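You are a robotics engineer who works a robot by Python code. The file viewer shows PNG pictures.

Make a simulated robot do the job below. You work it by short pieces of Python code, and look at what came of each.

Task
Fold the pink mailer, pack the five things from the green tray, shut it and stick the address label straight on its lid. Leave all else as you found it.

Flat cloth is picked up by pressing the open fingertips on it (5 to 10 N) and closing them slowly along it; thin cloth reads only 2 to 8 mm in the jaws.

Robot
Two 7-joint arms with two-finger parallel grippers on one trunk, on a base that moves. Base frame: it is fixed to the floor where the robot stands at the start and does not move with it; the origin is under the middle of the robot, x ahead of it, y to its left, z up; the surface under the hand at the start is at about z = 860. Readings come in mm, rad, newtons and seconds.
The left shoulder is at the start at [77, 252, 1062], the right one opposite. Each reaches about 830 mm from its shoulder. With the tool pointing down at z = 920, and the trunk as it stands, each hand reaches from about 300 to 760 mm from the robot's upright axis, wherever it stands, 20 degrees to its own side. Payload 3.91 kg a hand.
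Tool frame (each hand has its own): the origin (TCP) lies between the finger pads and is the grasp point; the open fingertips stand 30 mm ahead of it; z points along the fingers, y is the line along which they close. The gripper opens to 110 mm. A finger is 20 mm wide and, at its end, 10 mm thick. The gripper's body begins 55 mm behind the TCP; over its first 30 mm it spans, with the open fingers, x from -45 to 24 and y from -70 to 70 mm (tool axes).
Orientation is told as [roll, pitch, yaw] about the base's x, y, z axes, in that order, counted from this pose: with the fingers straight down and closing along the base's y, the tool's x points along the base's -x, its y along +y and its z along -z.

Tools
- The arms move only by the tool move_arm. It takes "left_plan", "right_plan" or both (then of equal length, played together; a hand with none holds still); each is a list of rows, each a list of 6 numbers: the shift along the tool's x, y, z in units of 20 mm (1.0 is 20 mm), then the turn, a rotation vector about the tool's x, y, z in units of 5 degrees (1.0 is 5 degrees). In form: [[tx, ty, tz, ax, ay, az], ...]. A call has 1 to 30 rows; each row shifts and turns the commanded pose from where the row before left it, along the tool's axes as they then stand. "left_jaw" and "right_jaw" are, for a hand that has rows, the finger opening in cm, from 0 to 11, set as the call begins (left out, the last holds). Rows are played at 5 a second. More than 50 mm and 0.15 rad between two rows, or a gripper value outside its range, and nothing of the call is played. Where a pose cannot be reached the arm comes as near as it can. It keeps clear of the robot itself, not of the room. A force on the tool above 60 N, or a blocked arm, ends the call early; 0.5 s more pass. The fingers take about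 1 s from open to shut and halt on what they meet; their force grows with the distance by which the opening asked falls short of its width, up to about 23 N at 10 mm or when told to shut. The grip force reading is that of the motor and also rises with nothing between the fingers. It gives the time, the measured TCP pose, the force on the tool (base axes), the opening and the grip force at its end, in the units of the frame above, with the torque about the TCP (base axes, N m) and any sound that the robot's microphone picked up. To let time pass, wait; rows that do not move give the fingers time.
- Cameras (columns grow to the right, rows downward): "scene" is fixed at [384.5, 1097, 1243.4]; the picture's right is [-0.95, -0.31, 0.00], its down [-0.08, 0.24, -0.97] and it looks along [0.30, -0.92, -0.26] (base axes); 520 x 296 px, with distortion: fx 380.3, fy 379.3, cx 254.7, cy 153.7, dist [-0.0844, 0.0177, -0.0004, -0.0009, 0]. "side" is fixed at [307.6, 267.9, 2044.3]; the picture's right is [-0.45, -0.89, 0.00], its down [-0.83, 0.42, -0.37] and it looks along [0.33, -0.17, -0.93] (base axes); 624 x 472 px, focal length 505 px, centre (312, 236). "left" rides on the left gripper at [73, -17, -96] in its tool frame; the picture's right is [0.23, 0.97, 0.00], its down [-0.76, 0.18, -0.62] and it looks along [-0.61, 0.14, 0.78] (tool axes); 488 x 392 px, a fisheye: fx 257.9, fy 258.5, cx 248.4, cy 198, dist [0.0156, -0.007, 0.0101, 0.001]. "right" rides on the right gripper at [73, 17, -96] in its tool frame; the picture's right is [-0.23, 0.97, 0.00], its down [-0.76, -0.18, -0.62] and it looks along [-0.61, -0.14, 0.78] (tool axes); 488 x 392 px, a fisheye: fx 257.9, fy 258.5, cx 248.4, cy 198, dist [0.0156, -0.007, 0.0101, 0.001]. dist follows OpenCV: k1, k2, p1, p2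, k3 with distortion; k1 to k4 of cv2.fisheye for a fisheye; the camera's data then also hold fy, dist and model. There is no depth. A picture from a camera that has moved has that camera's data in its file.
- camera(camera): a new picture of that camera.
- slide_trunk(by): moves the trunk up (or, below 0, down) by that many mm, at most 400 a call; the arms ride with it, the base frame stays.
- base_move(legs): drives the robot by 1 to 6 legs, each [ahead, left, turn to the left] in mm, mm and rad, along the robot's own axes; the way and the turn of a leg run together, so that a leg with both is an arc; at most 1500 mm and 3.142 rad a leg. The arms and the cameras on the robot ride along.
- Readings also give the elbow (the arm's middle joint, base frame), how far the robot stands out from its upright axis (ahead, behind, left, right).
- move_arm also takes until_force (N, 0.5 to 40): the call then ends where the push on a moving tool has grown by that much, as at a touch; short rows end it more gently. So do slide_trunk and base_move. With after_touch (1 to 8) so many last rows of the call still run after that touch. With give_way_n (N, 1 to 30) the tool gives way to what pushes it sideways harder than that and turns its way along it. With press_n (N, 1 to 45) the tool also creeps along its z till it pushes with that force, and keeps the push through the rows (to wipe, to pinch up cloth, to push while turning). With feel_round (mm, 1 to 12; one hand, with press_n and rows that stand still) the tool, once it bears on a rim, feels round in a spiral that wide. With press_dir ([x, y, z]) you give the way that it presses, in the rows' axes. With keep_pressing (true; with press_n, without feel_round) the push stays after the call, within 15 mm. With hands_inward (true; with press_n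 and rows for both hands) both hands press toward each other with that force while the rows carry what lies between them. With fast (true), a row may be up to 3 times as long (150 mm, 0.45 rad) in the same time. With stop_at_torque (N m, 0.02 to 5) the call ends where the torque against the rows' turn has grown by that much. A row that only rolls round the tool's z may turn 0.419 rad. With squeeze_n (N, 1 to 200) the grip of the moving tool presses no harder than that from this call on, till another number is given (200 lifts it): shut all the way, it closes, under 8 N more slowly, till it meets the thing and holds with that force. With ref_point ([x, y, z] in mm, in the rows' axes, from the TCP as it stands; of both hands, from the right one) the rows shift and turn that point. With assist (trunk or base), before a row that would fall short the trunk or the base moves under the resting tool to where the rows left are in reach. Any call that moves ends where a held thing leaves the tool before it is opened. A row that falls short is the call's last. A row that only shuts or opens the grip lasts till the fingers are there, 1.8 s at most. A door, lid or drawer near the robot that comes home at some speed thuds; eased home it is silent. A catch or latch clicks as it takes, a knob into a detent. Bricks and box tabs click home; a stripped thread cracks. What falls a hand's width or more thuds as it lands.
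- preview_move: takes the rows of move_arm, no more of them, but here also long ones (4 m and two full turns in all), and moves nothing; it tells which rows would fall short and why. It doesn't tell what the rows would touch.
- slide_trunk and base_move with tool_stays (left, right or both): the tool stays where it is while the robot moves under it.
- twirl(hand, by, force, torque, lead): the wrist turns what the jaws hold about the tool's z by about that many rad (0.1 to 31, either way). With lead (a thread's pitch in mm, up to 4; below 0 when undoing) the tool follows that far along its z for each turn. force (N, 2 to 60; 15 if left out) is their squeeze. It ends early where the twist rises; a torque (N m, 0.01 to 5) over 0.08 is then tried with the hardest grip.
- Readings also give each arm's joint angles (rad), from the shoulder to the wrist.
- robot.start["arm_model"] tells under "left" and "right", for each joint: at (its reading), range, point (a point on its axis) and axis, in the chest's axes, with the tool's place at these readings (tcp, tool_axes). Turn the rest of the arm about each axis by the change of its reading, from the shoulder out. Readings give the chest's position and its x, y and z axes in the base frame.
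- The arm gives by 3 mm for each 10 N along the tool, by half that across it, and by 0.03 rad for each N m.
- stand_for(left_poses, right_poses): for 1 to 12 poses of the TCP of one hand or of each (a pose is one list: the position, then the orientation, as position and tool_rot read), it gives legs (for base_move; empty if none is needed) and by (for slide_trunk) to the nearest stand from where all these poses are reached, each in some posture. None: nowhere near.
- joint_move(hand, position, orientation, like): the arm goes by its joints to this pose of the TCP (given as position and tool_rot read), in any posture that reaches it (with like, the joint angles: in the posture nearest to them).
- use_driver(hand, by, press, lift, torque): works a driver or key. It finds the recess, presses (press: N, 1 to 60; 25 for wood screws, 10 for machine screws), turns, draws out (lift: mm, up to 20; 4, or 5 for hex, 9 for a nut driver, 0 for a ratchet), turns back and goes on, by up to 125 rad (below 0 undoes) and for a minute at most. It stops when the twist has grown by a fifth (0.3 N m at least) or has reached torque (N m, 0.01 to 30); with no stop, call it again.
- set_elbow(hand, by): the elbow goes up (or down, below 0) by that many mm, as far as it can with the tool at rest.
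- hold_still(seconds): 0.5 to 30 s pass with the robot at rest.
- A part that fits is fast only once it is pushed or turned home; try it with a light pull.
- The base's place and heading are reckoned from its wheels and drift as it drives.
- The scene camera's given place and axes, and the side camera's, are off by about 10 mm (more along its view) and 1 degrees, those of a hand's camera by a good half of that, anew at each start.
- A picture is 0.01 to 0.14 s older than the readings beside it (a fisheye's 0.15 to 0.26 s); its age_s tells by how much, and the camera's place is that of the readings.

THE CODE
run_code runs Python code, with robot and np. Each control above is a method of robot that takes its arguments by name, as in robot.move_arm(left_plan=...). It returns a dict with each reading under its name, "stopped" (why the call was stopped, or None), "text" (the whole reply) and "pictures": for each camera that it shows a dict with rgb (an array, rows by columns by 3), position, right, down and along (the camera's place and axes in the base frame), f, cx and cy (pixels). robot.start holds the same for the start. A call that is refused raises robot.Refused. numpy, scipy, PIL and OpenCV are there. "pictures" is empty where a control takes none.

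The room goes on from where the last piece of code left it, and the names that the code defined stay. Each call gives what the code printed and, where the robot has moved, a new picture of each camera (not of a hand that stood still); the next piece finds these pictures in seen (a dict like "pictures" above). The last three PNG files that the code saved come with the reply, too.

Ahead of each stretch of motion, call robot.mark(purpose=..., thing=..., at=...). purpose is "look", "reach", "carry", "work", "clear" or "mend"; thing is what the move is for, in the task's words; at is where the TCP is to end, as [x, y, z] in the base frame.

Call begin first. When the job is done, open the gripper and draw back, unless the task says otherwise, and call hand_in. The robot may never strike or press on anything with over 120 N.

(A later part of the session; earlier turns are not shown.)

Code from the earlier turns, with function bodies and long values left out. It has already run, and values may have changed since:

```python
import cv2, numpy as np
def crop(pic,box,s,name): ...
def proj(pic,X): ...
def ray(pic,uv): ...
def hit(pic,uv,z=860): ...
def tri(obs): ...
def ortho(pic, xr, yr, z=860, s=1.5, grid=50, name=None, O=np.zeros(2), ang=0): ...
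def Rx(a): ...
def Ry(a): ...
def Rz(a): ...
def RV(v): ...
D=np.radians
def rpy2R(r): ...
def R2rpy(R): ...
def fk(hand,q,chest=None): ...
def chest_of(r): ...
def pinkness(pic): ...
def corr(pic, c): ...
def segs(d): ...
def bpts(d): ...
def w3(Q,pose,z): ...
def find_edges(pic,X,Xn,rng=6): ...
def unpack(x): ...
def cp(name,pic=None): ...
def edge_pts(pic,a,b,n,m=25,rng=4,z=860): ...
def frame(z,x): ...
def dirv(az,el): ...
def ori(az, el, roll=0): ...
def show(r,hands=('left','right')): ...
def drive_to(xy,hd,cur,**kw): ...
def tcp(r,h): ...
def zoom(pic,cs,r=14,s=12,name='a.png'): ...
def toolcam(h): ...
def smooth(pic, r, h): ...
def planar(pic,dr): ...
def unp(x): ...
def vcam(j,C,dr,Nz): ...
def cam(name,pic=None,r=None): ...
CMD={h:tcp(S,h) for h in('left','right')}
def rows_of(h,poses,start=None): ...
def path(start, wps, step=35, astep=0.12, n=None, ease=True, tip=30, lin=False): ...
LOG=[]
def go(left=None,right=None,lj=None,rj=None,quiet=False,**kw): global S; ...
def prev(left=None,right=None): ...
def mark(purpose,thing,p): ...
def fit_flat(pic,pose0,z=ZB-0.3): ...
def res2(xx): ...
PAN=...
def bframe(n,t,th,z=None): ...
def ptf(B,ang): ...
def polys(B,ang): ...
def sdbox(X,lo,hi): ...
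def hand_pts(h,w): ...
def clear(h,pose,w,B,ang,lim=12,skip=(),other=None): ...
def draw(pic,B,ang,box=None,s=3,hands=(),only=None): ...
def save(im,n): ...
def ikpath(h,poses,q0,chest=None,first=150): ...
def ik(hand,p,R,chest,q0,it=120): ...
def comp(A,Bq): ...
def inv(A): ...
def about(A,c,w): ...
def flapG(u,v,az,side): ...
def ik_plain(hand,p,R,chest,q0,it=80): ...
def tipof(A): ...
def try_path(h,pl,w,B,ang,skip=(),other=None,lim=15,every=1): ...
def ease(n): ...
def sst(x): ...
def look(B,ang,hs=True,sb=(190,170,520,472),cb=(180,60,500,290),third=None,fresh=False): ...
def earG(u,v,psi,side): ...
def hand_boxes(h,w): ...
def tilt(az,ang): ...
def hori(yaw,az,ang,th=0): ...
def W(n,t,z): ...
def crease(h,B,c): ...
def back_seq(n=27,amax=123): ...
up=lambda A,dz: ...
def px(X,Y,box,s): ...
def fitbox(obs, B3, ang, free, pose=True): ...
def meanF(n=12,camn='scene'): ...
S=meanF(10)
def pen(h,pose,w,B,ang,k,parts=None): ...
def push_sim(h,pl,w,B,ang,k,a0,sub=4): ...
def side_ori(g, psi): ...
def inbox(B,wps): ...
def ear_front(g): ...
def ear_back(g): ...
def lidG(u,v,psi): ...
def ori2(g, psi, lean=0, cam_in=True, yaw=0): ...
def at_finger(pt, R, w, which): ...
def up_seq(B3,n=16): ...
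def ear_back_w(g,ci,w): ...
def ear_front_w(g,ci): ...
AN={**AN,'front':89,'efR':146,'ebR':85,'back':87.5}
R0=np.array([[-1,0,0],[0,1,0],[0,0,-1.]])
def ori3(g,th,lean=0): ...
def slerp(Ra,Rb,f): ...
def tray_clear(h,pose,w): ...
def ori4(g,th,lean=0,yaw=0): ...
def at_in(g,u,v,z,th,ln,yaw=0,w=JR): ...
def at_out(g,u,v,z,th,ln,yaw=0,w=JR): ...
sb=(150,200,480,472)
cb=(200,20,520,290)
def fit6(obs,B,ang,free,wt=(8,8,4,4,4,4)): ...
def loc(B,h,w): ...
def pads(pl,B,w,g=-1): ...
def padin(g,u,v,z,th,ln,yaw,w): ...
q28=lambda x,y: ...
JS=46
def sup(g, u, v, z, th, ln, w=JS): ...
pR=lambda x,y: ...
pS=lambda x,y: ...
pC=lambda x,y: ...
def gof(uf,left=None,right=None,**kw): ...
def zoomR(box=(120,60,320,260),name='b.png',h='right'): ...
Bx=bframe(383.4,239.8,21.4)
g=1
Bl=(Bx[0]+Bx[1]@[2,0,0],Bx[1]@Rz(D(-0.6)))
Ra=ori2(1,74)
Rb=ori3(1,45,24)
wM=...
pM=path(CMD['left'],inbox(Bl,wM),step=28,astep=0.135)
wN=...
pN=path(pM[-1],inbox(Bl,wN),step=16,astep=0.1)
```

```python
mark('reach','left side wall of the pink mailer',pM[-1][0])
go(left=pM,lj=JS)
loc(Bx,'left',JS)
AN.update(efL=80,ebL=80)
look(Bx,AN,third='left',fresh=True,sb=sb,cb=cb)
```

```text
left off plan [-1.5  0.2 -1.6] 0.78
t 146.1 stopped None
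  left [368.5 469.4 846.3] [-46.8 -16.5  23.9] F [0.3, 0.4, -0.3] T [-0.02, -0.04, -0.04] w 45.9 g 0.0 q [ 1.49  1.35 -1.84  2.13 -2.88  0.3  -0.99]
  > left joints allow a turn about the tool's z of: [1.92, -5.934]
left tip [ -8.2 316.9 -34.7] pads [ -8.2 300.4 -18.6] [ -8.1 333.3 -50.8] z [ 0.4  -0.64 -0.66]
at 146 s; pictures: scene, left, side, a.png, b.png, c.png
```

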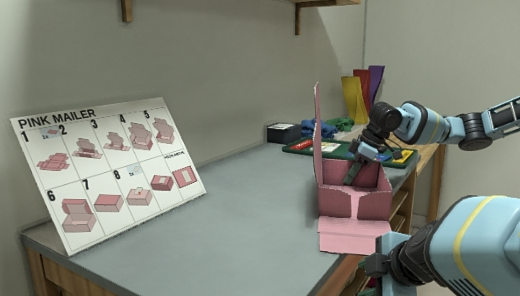

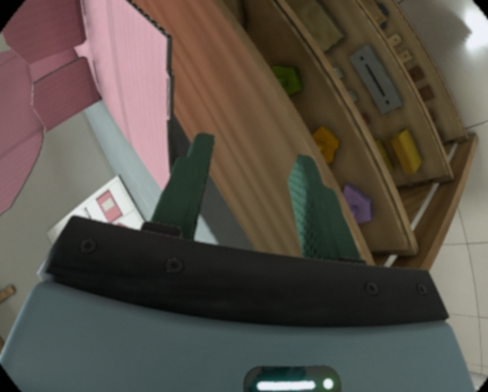

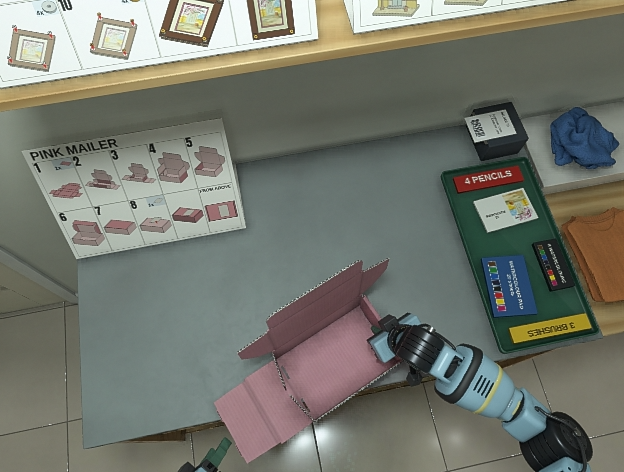

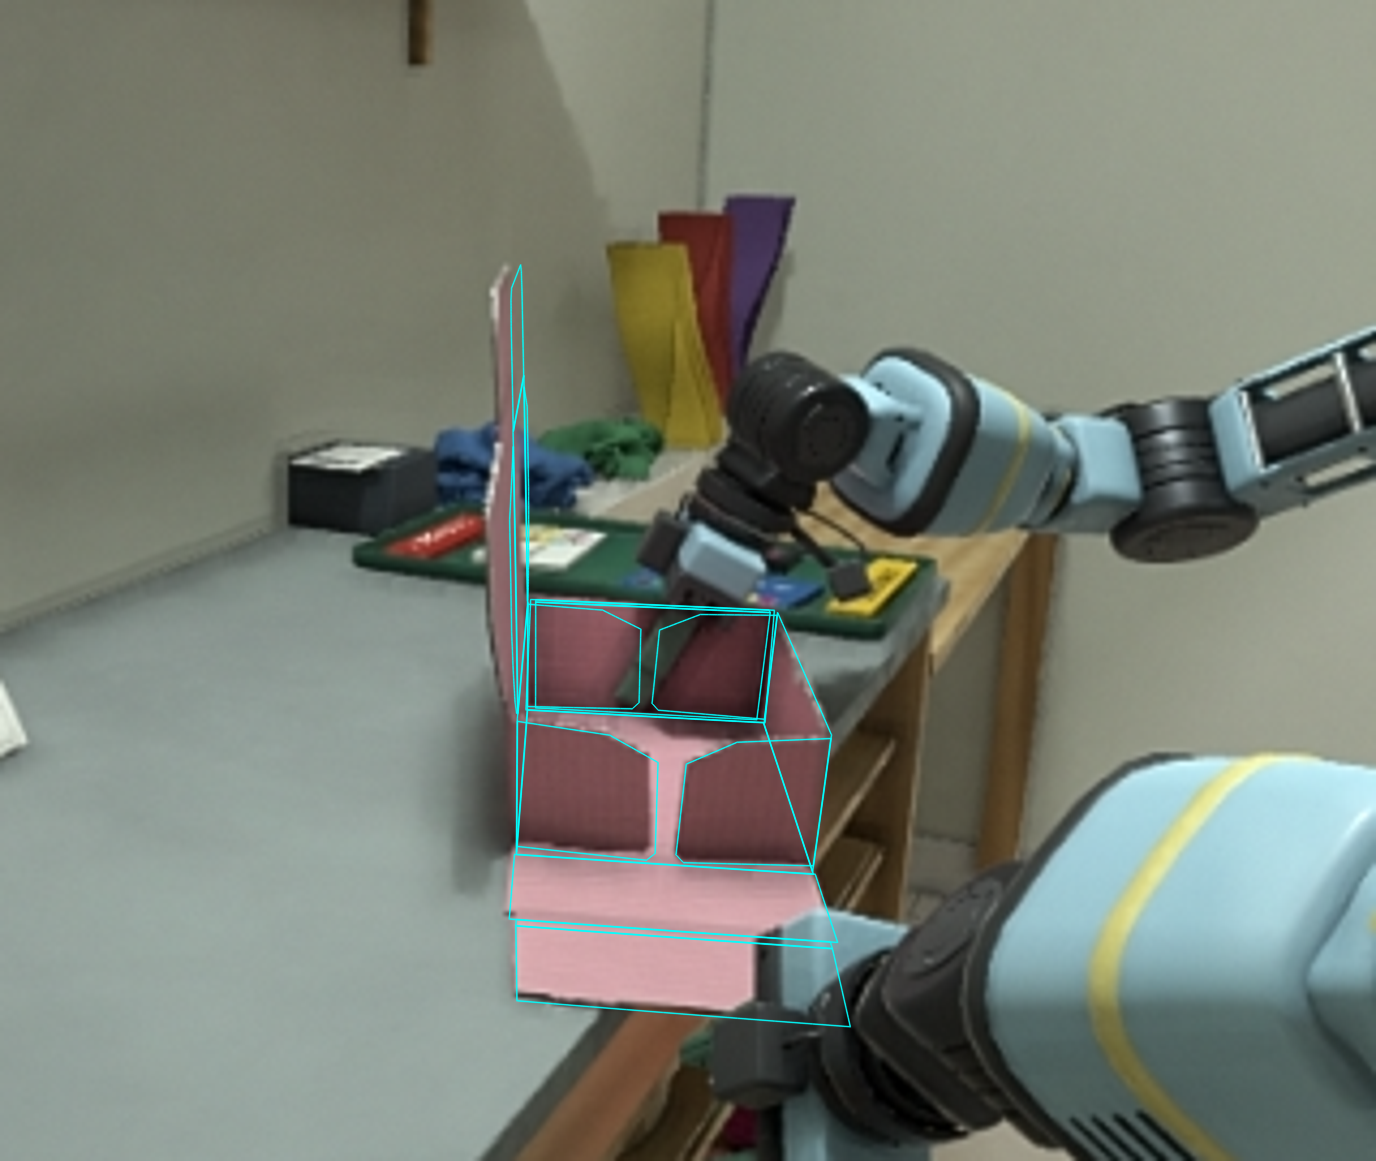

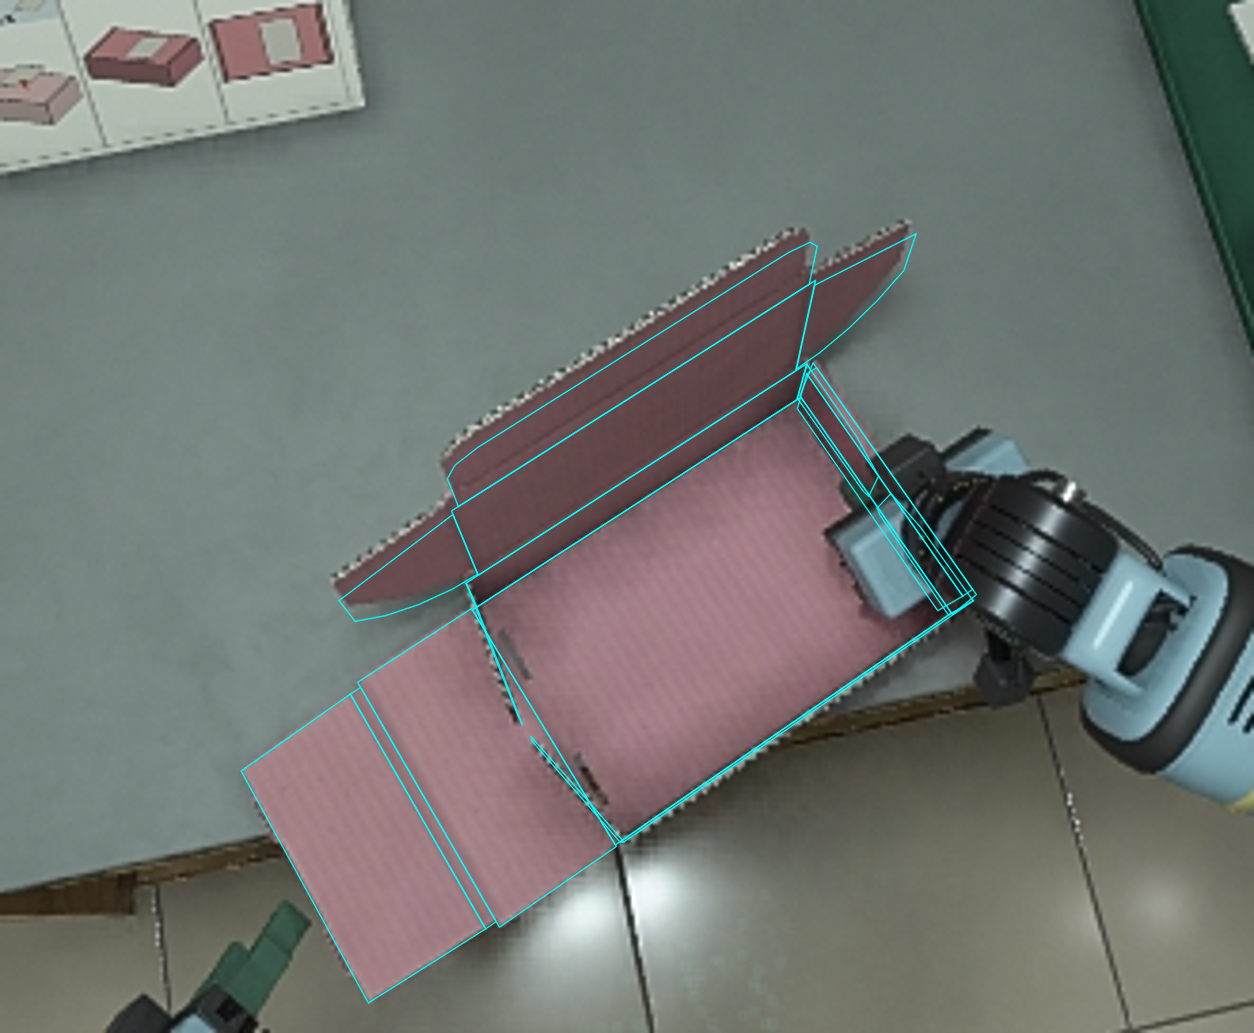

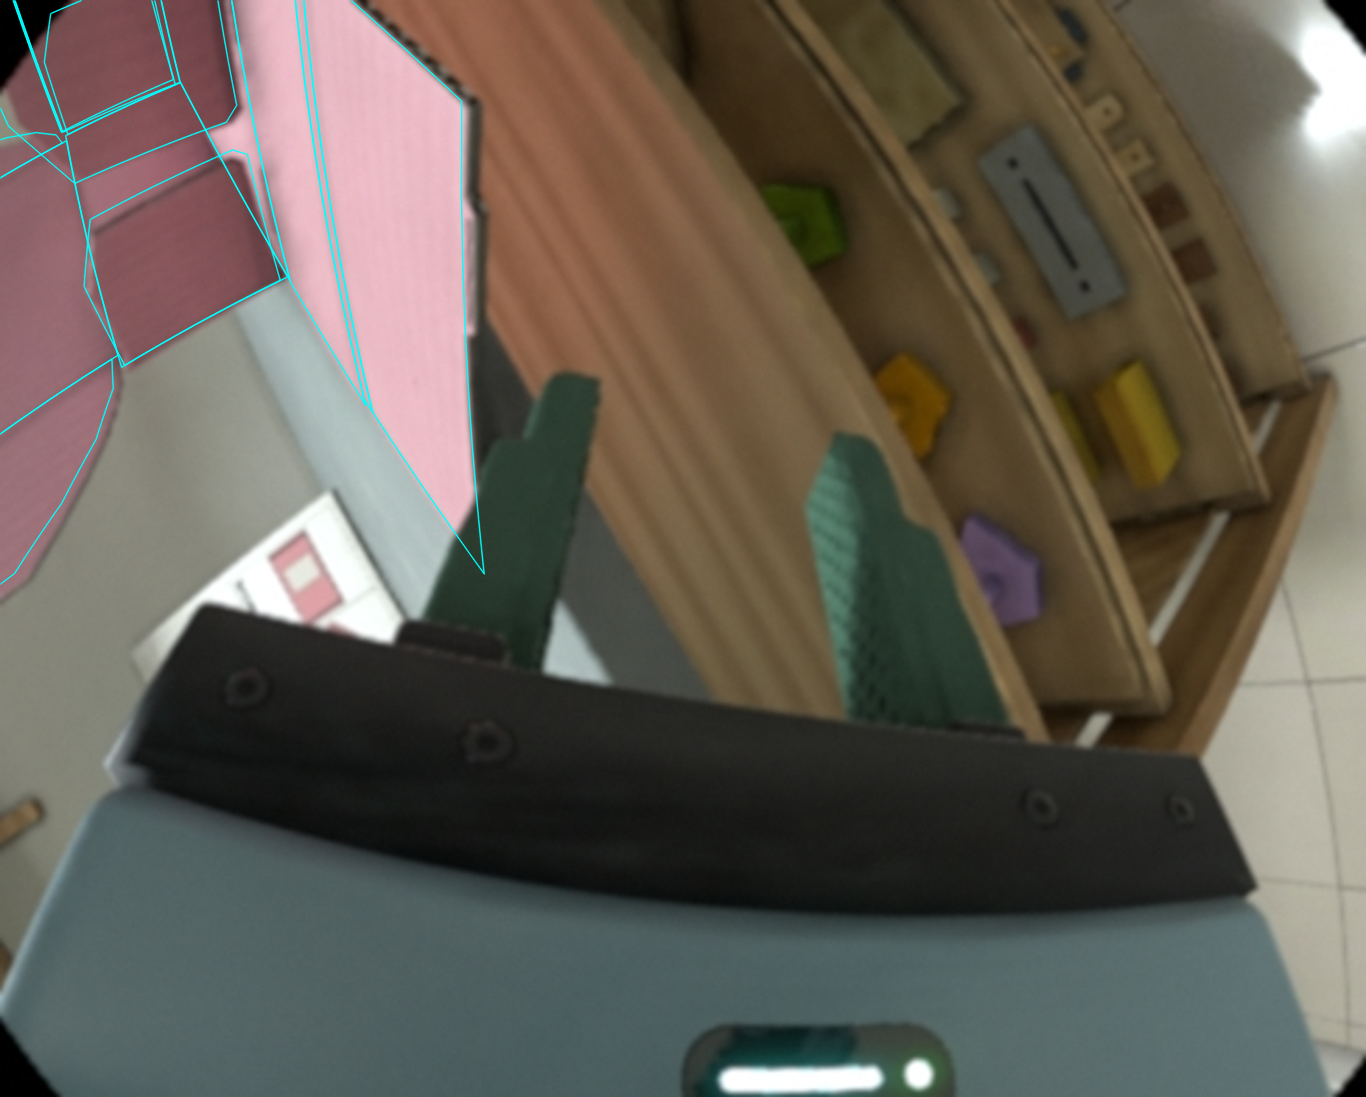

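```python
mark('work','left side wall of the pink mailer',pN[-1][0])
gof(9,left=pN)
loc(Bx,'left',JS)
AN.update(outL=50,spL=10,inL=10,efL=88,ebL=88)
look(Bx,AN,third='left',fresh=True,sb=sb,cb=cb)
```

```text
left off plan [-1.   1.2 -2.8] 0.56
t 153.8 stopped None
  left [407.7 363.9 967.3] [-51.1 -15.3  25.4] F [-0.4, 1.2, 0.3] T [-0.01, -0.05, -0.04] w 45.8 g 0.1 q [ 1.61  1.16 -1.55  2.22 -2.42  0.62 -1.18]
  > left joints allow a turn about the tool's z of: [2.443, -5.585]
left tip [ 17.6 205.9  87.8] pads [ 17.7 190.7 105.1] [ 17.6 221.1  70.6] z [ 0.4  -0.69 -0.61]
at 154 s; pictures: scene, left, side, a.png, b.png, c.png
```

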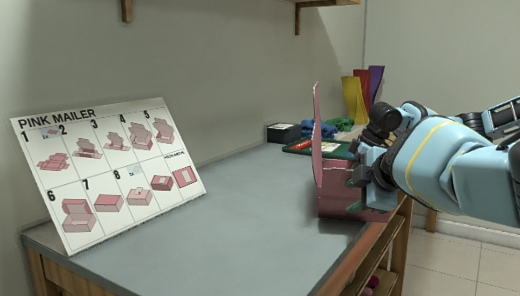

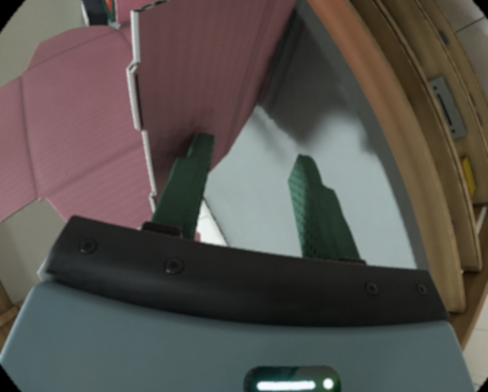

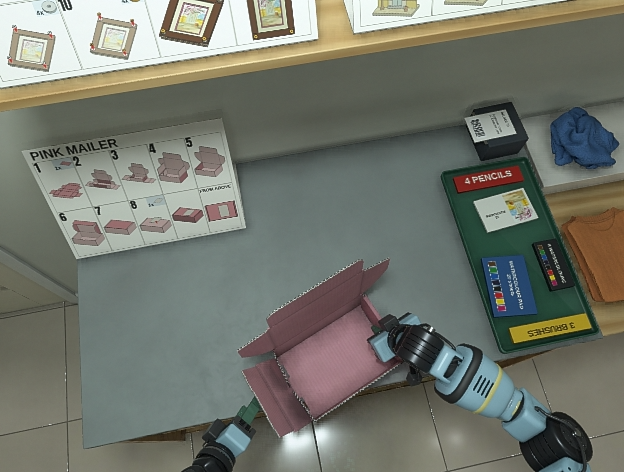

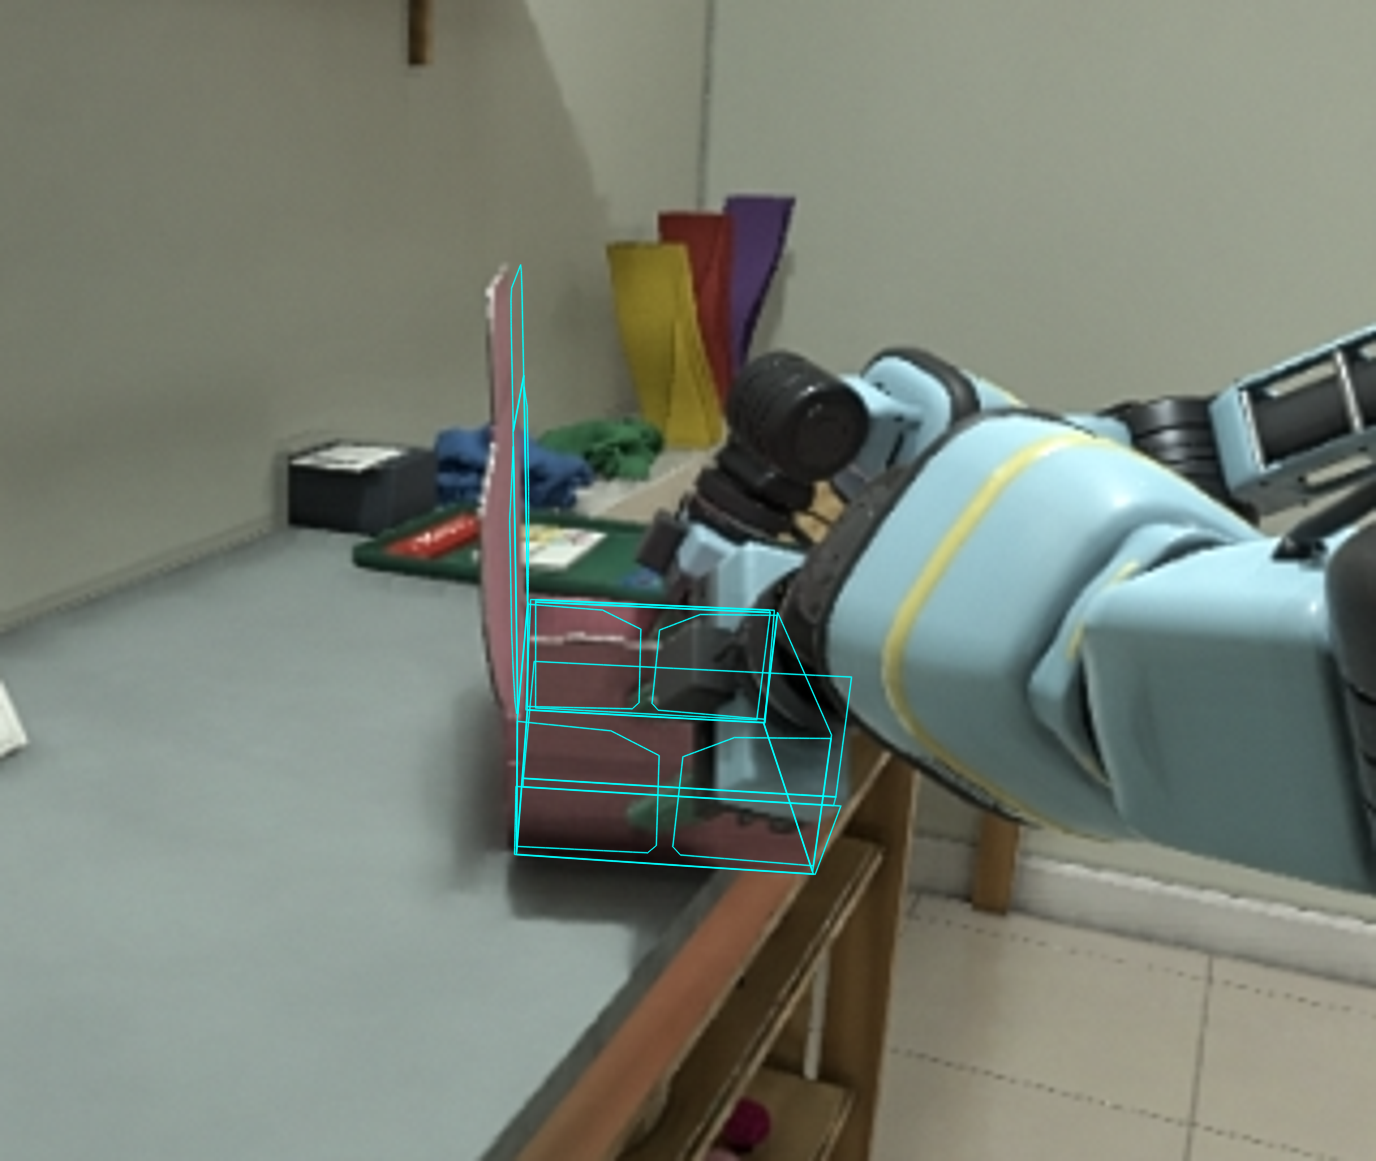

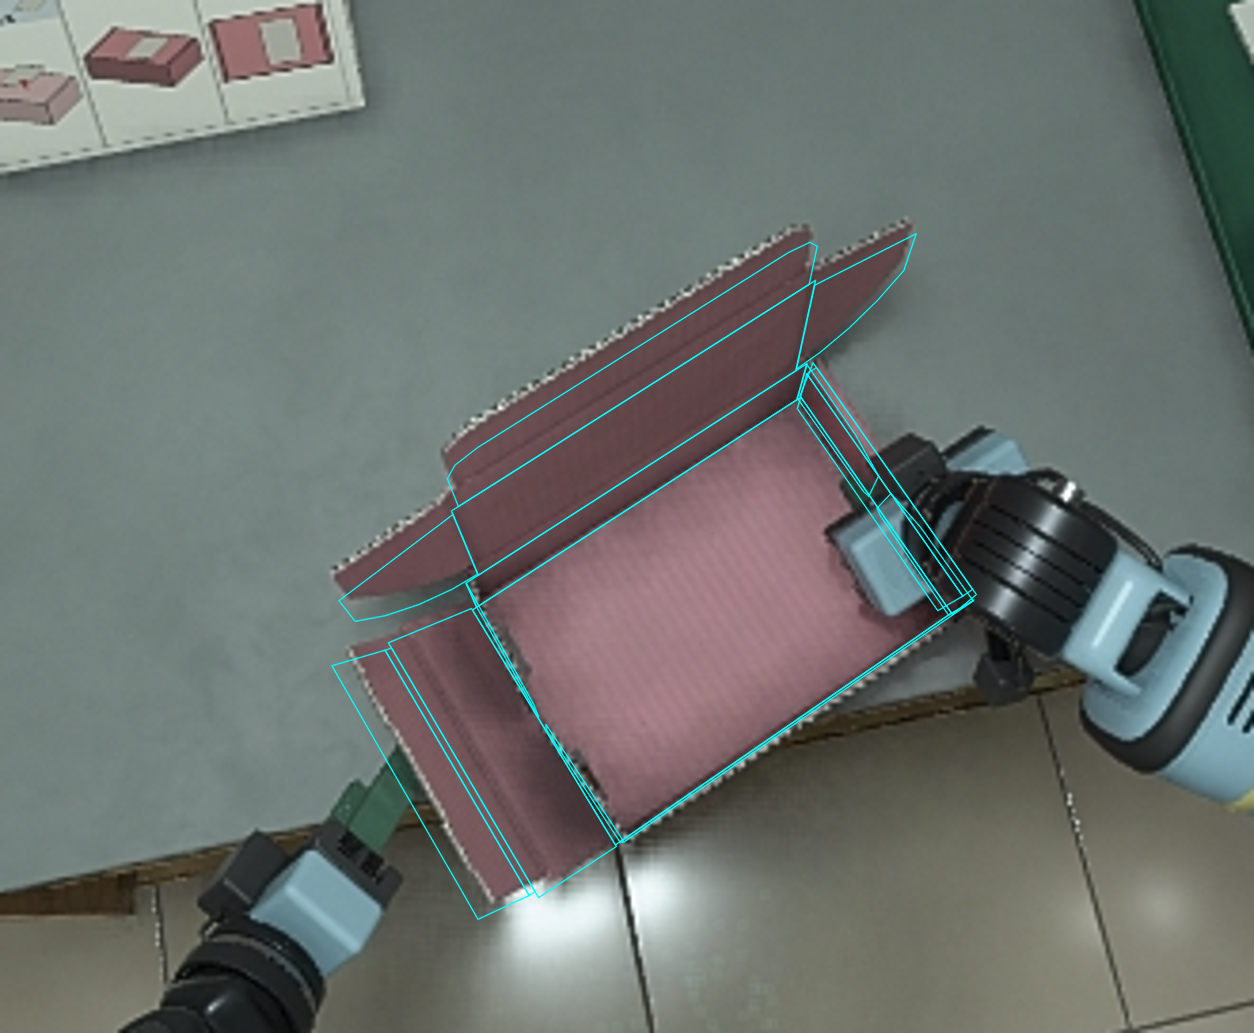

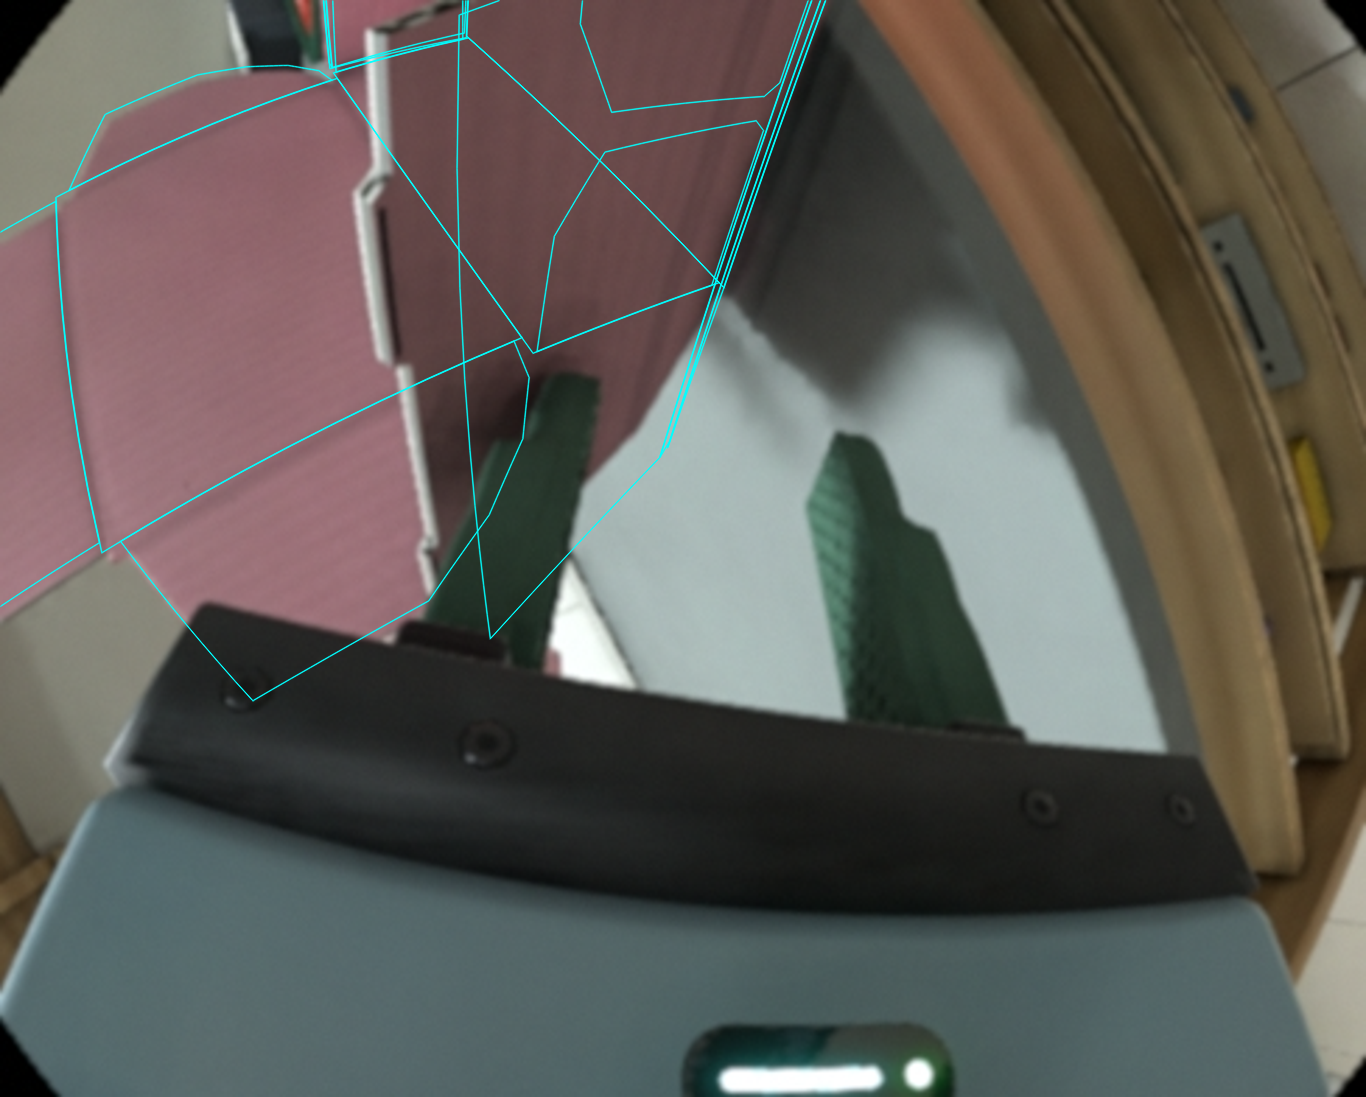

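```python
for k in ['outL','spL','inL','dustL','tuck','lid','efL','ebL','front','back']: print(k,PAN[k])
cs=cam('side'); cc=cam('scene'); cl=cam('left',None,S)
obs=[(cs,'inL',(75.5,281.5),px(349,652,sb,3.8)),(cs,'inL',(-75.5,281.5),px(493,902,sb,3.8)),
     (cs,'front',(-157,117.5),px(622,843,sb,3.8)),(cs,'back',(157,117.5),px(468,577,sb,3.8)),
     (cl,'inL',(-75.5,281.5),px(377,35,(0,0),2.8))]
try:
    b3,a=fitbox(obs,np.array([383.4,239.8,21.4]),AN,['outL','spL','inL'])
except Exception as e: print(e)
crop(seen['side'],(225,335,345,455),10,'a.png')
```

```text
outL ('bot', ((0, 120.5), (0, 1)), [(-80, 120.5), (-80, 199.5), (80, 199.5), (80, 120.5)])
spL ('outL', ((0, 199.5), (0, 1)), [(-76.5, 199.5), (-76.5, 206.5), (76.5, 206.5), (76.5, 199.5)])
inL ('spL', ((0, 206.5), (0, 1)), [(-76.5, 206.5), (-73.5, 281.5), (73.5, 281.5), (76.5, 206.5)])
dustL ('lid', ((0, 109.5), (0, 1)), [(160, 109.5), (163, 126), (176, 146), (197, 164), (224, 178.5), (280.5, 178.5), (304, 109.5)])
tuck ('lid', ((311.5, 0), (1, 0)), [(311.5, -105.5), (366, -105.5), (379, -100), (384, -87), (384, 87), (379, 100), (366, 105.5), (311.5, 105.5)])
lid ('back', ((157.0, 0), (1, 0)), [(157.0, -109.5), (311.5, -109.5), (311.5, 109.5), (157.0, 109.5)])
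efL ('front', ((0, 117.5), (0, 1)), [(-82.5, 117.5), (-82.5, 188), (-87, 192.5), (-139, 192.5), (-152, 167), (-155.5, 117.5)])
ebL ('back', ((0, 117.5), (0, 1)), [(82.5, 117.5), (82.5, 188), (87, 192.5), (139, 192.5), (152, 167), (155.5, 117.5)])
front ('bot', ((-79.0, 0), (-1, 0)), [(-79.0, -117.5), (-157.5, -117.5), (-157.5, 117.5), (-79.0, 117.5)])
back ('bot', ((79.0, 0), (1, 0)), [(79.0, -117.5), (157.0, -117.5), (157.0, 117.5), (79.0, 117.5)])
box [382.7 239.1  19.4] {'outL': 53.5, 'spL': 10.6, 'inL': 10.4} res [-1.2, -3.6, -1.8, 0.4, -1.4, -1.1, -0.1, -0.6, -0.1, -0.4]
at 154 s; pictures: a.png
```

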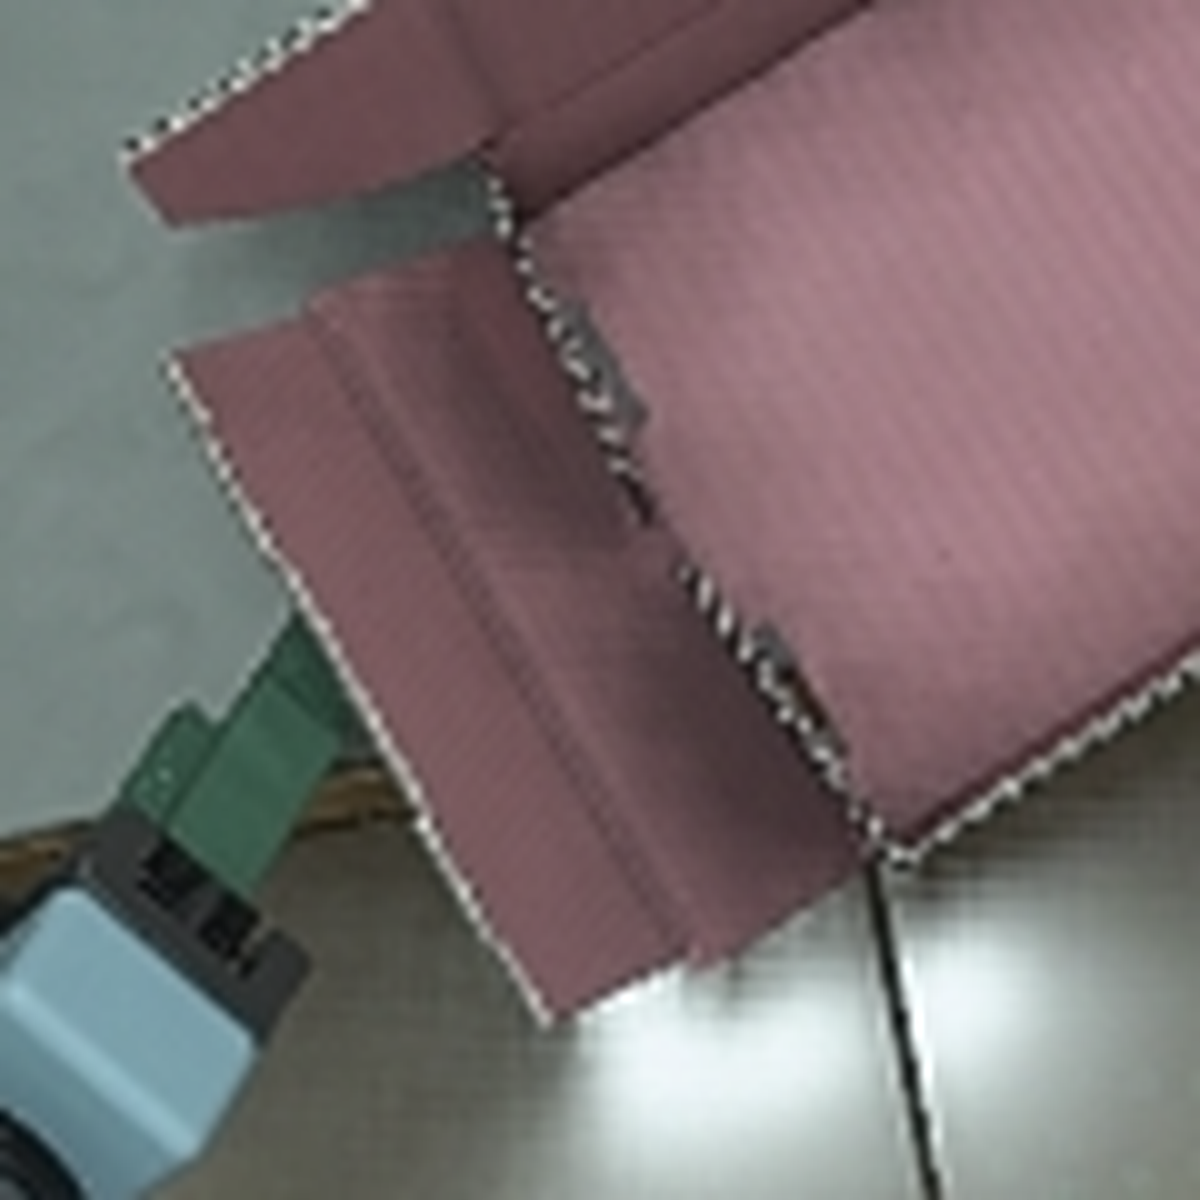

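```python
for r in LOG[-22:]:
    p,R=tipof(tcp(r,'right')); Rb=Bx[1].T@R; c=(p-Bx[0])@Bx[1]; w=r['right_width']
    print(r['time_s'],'tip',c.round(1),'out',(c-Rb[:,1]*w/2).round(0),'in',(c+Rb[:,1]*w/2).round(0),'z',Rb[:,2].round(2),'w',w,'F',(np.array(r['right_contact_force'])@Bx[1]).round(1),r['stopped'] and r['stopped'][:30])
print(R0)
```

```text
88.1 tip [-188.4 -181.5   68.4] out [-199. -193.   49.] in [-178. -170.   87.] z [ 0.62  0.47 -0.64] w 49.4 F [-1.3 -0.5 -1.1] None
90.5 tip [-168.2  -50.5   93.8] out [-198.  -57.   68.] in [-139.  -44.  119.] z [ 0.63  0.13 -0.77] w 79.1 F [-0.7 -1.3 -0.6] None
93.5 tip [-131.1  -16.4   67.8] out [-170.  -25.   65.] in [-93.  -8.  71.] z [ 0.08  0.01 -1.  ] w 79.1 F [-14.2  -3.6  22.7] None
96.8 tip [-132.8  -36.5   95.8] out [-162.  -42.   69.] in [-104.  -31.  122.] z [ 0.62  0.26 -0.74] w 79.7 F [-2.5 -0.1  0.2] None
99.4 tip [-190.7 -132.    76.4] out [-218. -142.   50.] in [-163. -122.  103.] z [ 0.63  0.24 -0.74] w 79.2 F [-0.3  0.1  0.9] None
102.4 tip [-141.8  -43.6   87.7] out [-160.  -50.   71.] in [-124.  -37.  105.] z [ 0.63  0.22 -0.74] w 50.9 F [-1.5 -0.2  0.2] None
104.3 tip [-141.1  -31.6   85.9] out [-173.  -48.   71.] in [-109.  -15.  100.] z [ 0.33  0.17 -0.93] w 77.6 F [ 0.7 -0.4 -0.1] None
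107.5 tip [-70.  -76.2  74.7] out [ -85. -113.   67.] in [-55. -40.  82.] z [ 0.27  0.09 -0.96] w 80.4 F [-10.5  -7.4   0.6] None
111.6 tip [  28.1 -223.9  140.2] out [  28. -252.  113.] in [  28. -196.  167.] z [ 0.35  0.65 -0.68] w 77.9 F [ 1.1 -1.4 -0.5] None
114.4 tip [ -27.  -209.8   77.6] out [ -27. -224.   60.] in [ -27. -196.   96.] z [ 0.99  0.13 -0.11] w 45.4 F [-0.8  0.3  0. ] None
117.4 tip [   8.  -114.6   84.5] out [   8. -129.   66.] in [   8. -100.  103.] z [ 0.99  0.13 -0.11] w 46.1 F [-2.5 -3.7  0.6] None
119.8 tip [  21.5 -116.4   86.3] out [  22. -131.   68.] in [  21. -102.  104.] z [ 1.    0.08 -0.05] w 46.1 F [-3.9 -2.1  2.3] None
123.6 tip [ 13.2 -96.7  41.7] out [  14. -120.   42.] in [ 13. -73.  42.] z [ 0.45  0.01 -0.89] w 46.9 F [-0.7 -2.9  3.8] None
126.1 tip [  13.4 -114.2   26. ] out [  13. -125.   26.] in [  13. -103.   26.] z [ 0.45  0.01 -0.89] w 22.5 F [1.5 5.2 0.3] None
128.9 tip [  12.1 -117.8   21.5] out [  12. -122.   21.] in [  12. -113.   21.] z [ 0.45  0.   -0.89] w 9.1 F [-0.9  0.4  0.5] None
131.1 tip [  12.8 -116.8   17.4] out [  13. -121.   17.] in [  13. -112.   17.] z [ 0.46  0.01 -0.89] w 9.1 F [-1.7 -1.2 21.6] None
133.5 tip [  13.  -117.    13.1] out [  13. -122.   13.] in [  13. -112.   13.] z [ 0.44  0.   -0.9 ] w 9.4 F [-0.3  0.4  2. ] stopped in row 8 (right hand):
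137.8 tip [  12.9 -117.2   13.1] out [  13. -122.   13.] in [  13. -113.   13.] z [ 0.44 -0.   -0.9 ] w 9.3 F [ 0.7 -1.8  5.4] None
141.1 tip [  12.7 -117.6   13. ] out [  13. -122.   13.] in [  13. -113.   13.] z [ 0.44 -0.   -0.9 ] w 9.3 F [ 1.1 -1.2  6.2] None
142.1 tip [  12.7 -117.3   12.9] out [  13. -122.   13.] in [  13. -113.   13.] z [ 0.44 -0.   -0.9 ] w 9.3 F [ 0.  -0.5  5.8] None
146.1 tip [  12.7 -117.    13. ] out [  13. -122.   13.] in [  13. -112.   13.] z [ 0.44  0.   -0.9 ] w 9.3 F [ 0.9 -1.1  6.1] None
153.8 tip [  13.1 -117.8   13.4] out [  13. -122.   13.] in [  13. -113.   13.] z [ 0.44 -0.   -0.9 ] w 9.3 F [ 1.6 -2.2  5.4] None
[[-1.  0.  0.]
 [ 0.  1.  0.]
 [ 0.  0. -1.]]
at 154 s; pictures: none, as the robot has not moved
```

```python
Bn=bframe(384.0,239.6,20.6)
print('L now',end=' '); loc(Bn,'left',JS); loc(Bn,'right',9.3)
ln=24
dz=np.array([0,0,2.0])
def sp(u,v,z,th,l=ln):
    p,R=sup(1,u,v,z,th,l); return (p+dz,R)
w1=[sp(22,185,67,50),sp(25,150,66,50),sp(28,122,62,50)]
pO=path(CMD['left'],inbox(Bn,w1),step=12)
pads(pO,Bn,JS,1)
w2=[sp(29,121,62,40),sp(30,121,59,24,25),sp(31,121,49,9,25),sp(32,121,36,0,25)]
pP=path(pO[-1],inbox(Bn,w2),step=12,astep=0.09)
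print(); pads(pP,Bn,JS,1)
A1={**AN,'outL':88,'spL':50,'inL':20,'lid':-3}
try_path('left',pO+pP,JS,Bn,A1,skip=[('inL','f'),('outL','f'),('spL','f'),('ebL','f'),('efL','f')],every=2)
prev(left=pO+pP)
```

```text
L now left tip [ 14.3 206.5  87.8] pads [ 14.5 191.4 105.1] [ 14.  221.7  70.6] z [ 0.41 -0.68 -0.61]
right tip [  14.3 -117.2   13.4] pads [  14.3 -121.8   13.4] [  14.2 -112.5   13.3] z [ 0.44  0.   -0.9 ]
   out [ 16. 216.  73.] in [ 16. 186. 108.]
   out [ 18. 209.  73.] in [ 18. 179. 108.]
   out [ 20. 198.  72.] in [ 20. 169. 107.]
   out [ 22. 188.  72.] in [ 22. 159. 107.]
   out [ 23. 178.  71.] in [ 23. 148. 107.]
   out [ 24. 167.  71.] in [ 24. 138. 106.]
   out [ 25. 157.  71.] in [ 25. 127. 106.]
   out [ 26. 147.  70.] in [ 26. 117. 105.]
   out [ 27. 136.  69.] in [ 27. 107. 104.]
   out [ 28. 129.  67.] in [ 28.  99. 103.]
   out [ 28. 125.  67.] in [ 28.  96. 102.]

   out [ 28. 125.  67.] in [ 28.  94. 101.]
   out [ 29. 124.  67.] in [ 29.  92. 100.]
   out [ 29. 124.  67.] in [29. 89. 97.]
   out [ 29. 123.  67.] in [29. 86. 94.]
   out [ 30. 123.  67.] in [30. 84. 91.]
   out [ 30. 123.  66.] in [30. 82. 87.]
   out [ 30. 123.  64.] in [30. 80. 82.]
   out [ 30. 122.  63.] in [30. 79. 77.]
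   out [ 31. 122.  60.] in [31. 77. 71.]
   out [ 31. 122.  56.] in [31. 76. 63.]
   out [ 31. 121.  49.] in [31. 76. 53.]
   out [ 32. 121.  42.] in [32. 75. 43.]
   out [ 32. 121.  38.] in [32. 75. 38.]
0 [328. 434. 952.] [ 1.5  1.1 -1.4  2.2 -2.4  0.7 -1.3] 0.0 0.31 []
2 [338. 419. 951.] [ 1.3  1.1 -1.2  2.2 -2.4  0.7 -1.3] 0.0 0.35 []
4 [348. 400. 950.] [ 1.2  1.  -1.1  2.1 -2.4  0.8 -1.4] 0.0 0.38 []
6 [357. 381. 950.] [ 1.2  0.9 -1.   2.1 -2.4  0.9 -1.4] 0.0 0.41 []
8 [366. 363. 948.] [ 1.2  0.8 -1.   2.1 -2.4  0.9 -1.4] 0.0 0.44 []
10 [371. 353. 946.] [ 1.2  0.8 -1.   2.  -2.4  0.9 -1.4] 0.0 0.43 []
12 [373. 351. 945.] [ 1.3  0.8 -1.1  2.  -2.4  1.  -1.4] 0.0 0.45 []
14 [375. 348. 942.] [ 1.5  0.7 -1.3  2.  -2.4  1.1 -1.4] 0.0 0.5 []
16 [376. 346. 938.] [ 1.7  0.7 -1.5  1.9 -2.3  1.2 -1.3] 0.0 0.57 []
18 [377. 344. 931.] [ 1.8  0.6 -1.6  1.9 -2.2  1.3 -1.3] 0.0 0.65 []
20 [378. 343. 921.] [ 1.9  0.5 -1.7  1.8 -2.1  1.3 -1.3] 0.0 0.7 []
22 [379. 343. 904.] [ 1.9  0.4 -1.8  1.7 -2.   1.4 -1.4] 0.0 0.65 [(-2, 'inL', 'body'), (11, 'inL', 'cam')]
23 [379. 343. 899.] [ 1.9  0.3 -1.8  1.7 -2.   1.4 -1.4] 0.0 0.64 [(-6, 'inL', 'body'), (6, 'inL', 'cam')]
every row is in reach
at 154 s; pictures: scene, side
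```

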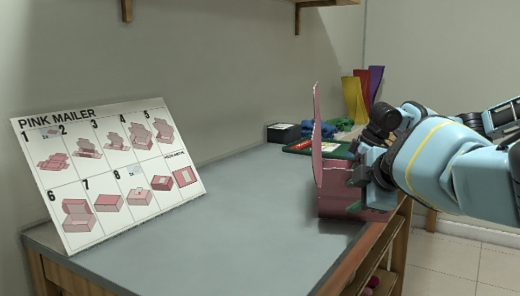

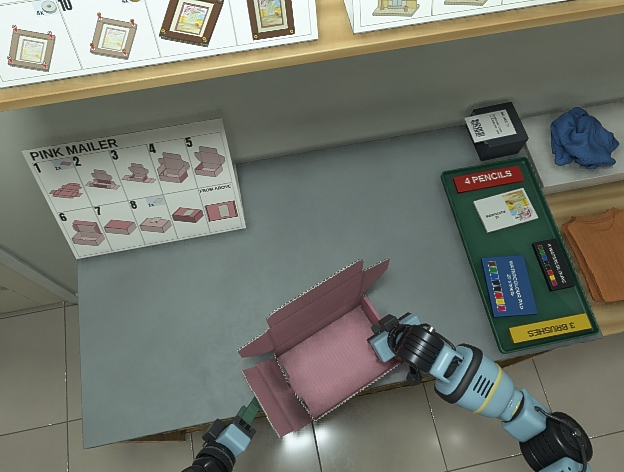

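```python
mark('work','left side wall of the pink mailer',pP[-1][0])
gof(10,left=pO)
loc(Bn,'left',JS); loc(Bn,'right',9.3); print((np.array(S['left_contact_force'])@Bn[1]).round(1))
AN.update(outL=86,spL=30,inL=30,efL=90,ebL=90,lid=-3)
look(Bn,AN,third='left',fresh=True,sb=sb,cb=cb)
```

```text
left off plan [-2.2  0.1 -3.7] 0.9
t 158.1 stopped None
  left [430.  271.  959.4] [-51.6 -15.4  25.1] F [-0.6, 3.4, 2.7] T [-0.06, -0.02, -0.02] w 45.8 g 0.1 q [ 1.6   0.86 -1.52  2.05 -2.5   0.73 -1.08]
  > left joints allow a turn about the tool's z of: [2.618, -5.411]
left tip [ 26.  111.5  80.1] pads [26.  96.5 97.5] [ 25.9 126.6  62.8] z [ 0.41 -0.69 -0.6 ]
right tip [  14.6 -118.6   12.7] pads [  14.6 -123.3   12.7] [  14.5 -114.    12.7] z [ 0.44 -0.   -0.9 ]
[-0.2  3.4  2.7]
at 158 s; pictures: scene, left, side, a.png, b.png, c.png
```

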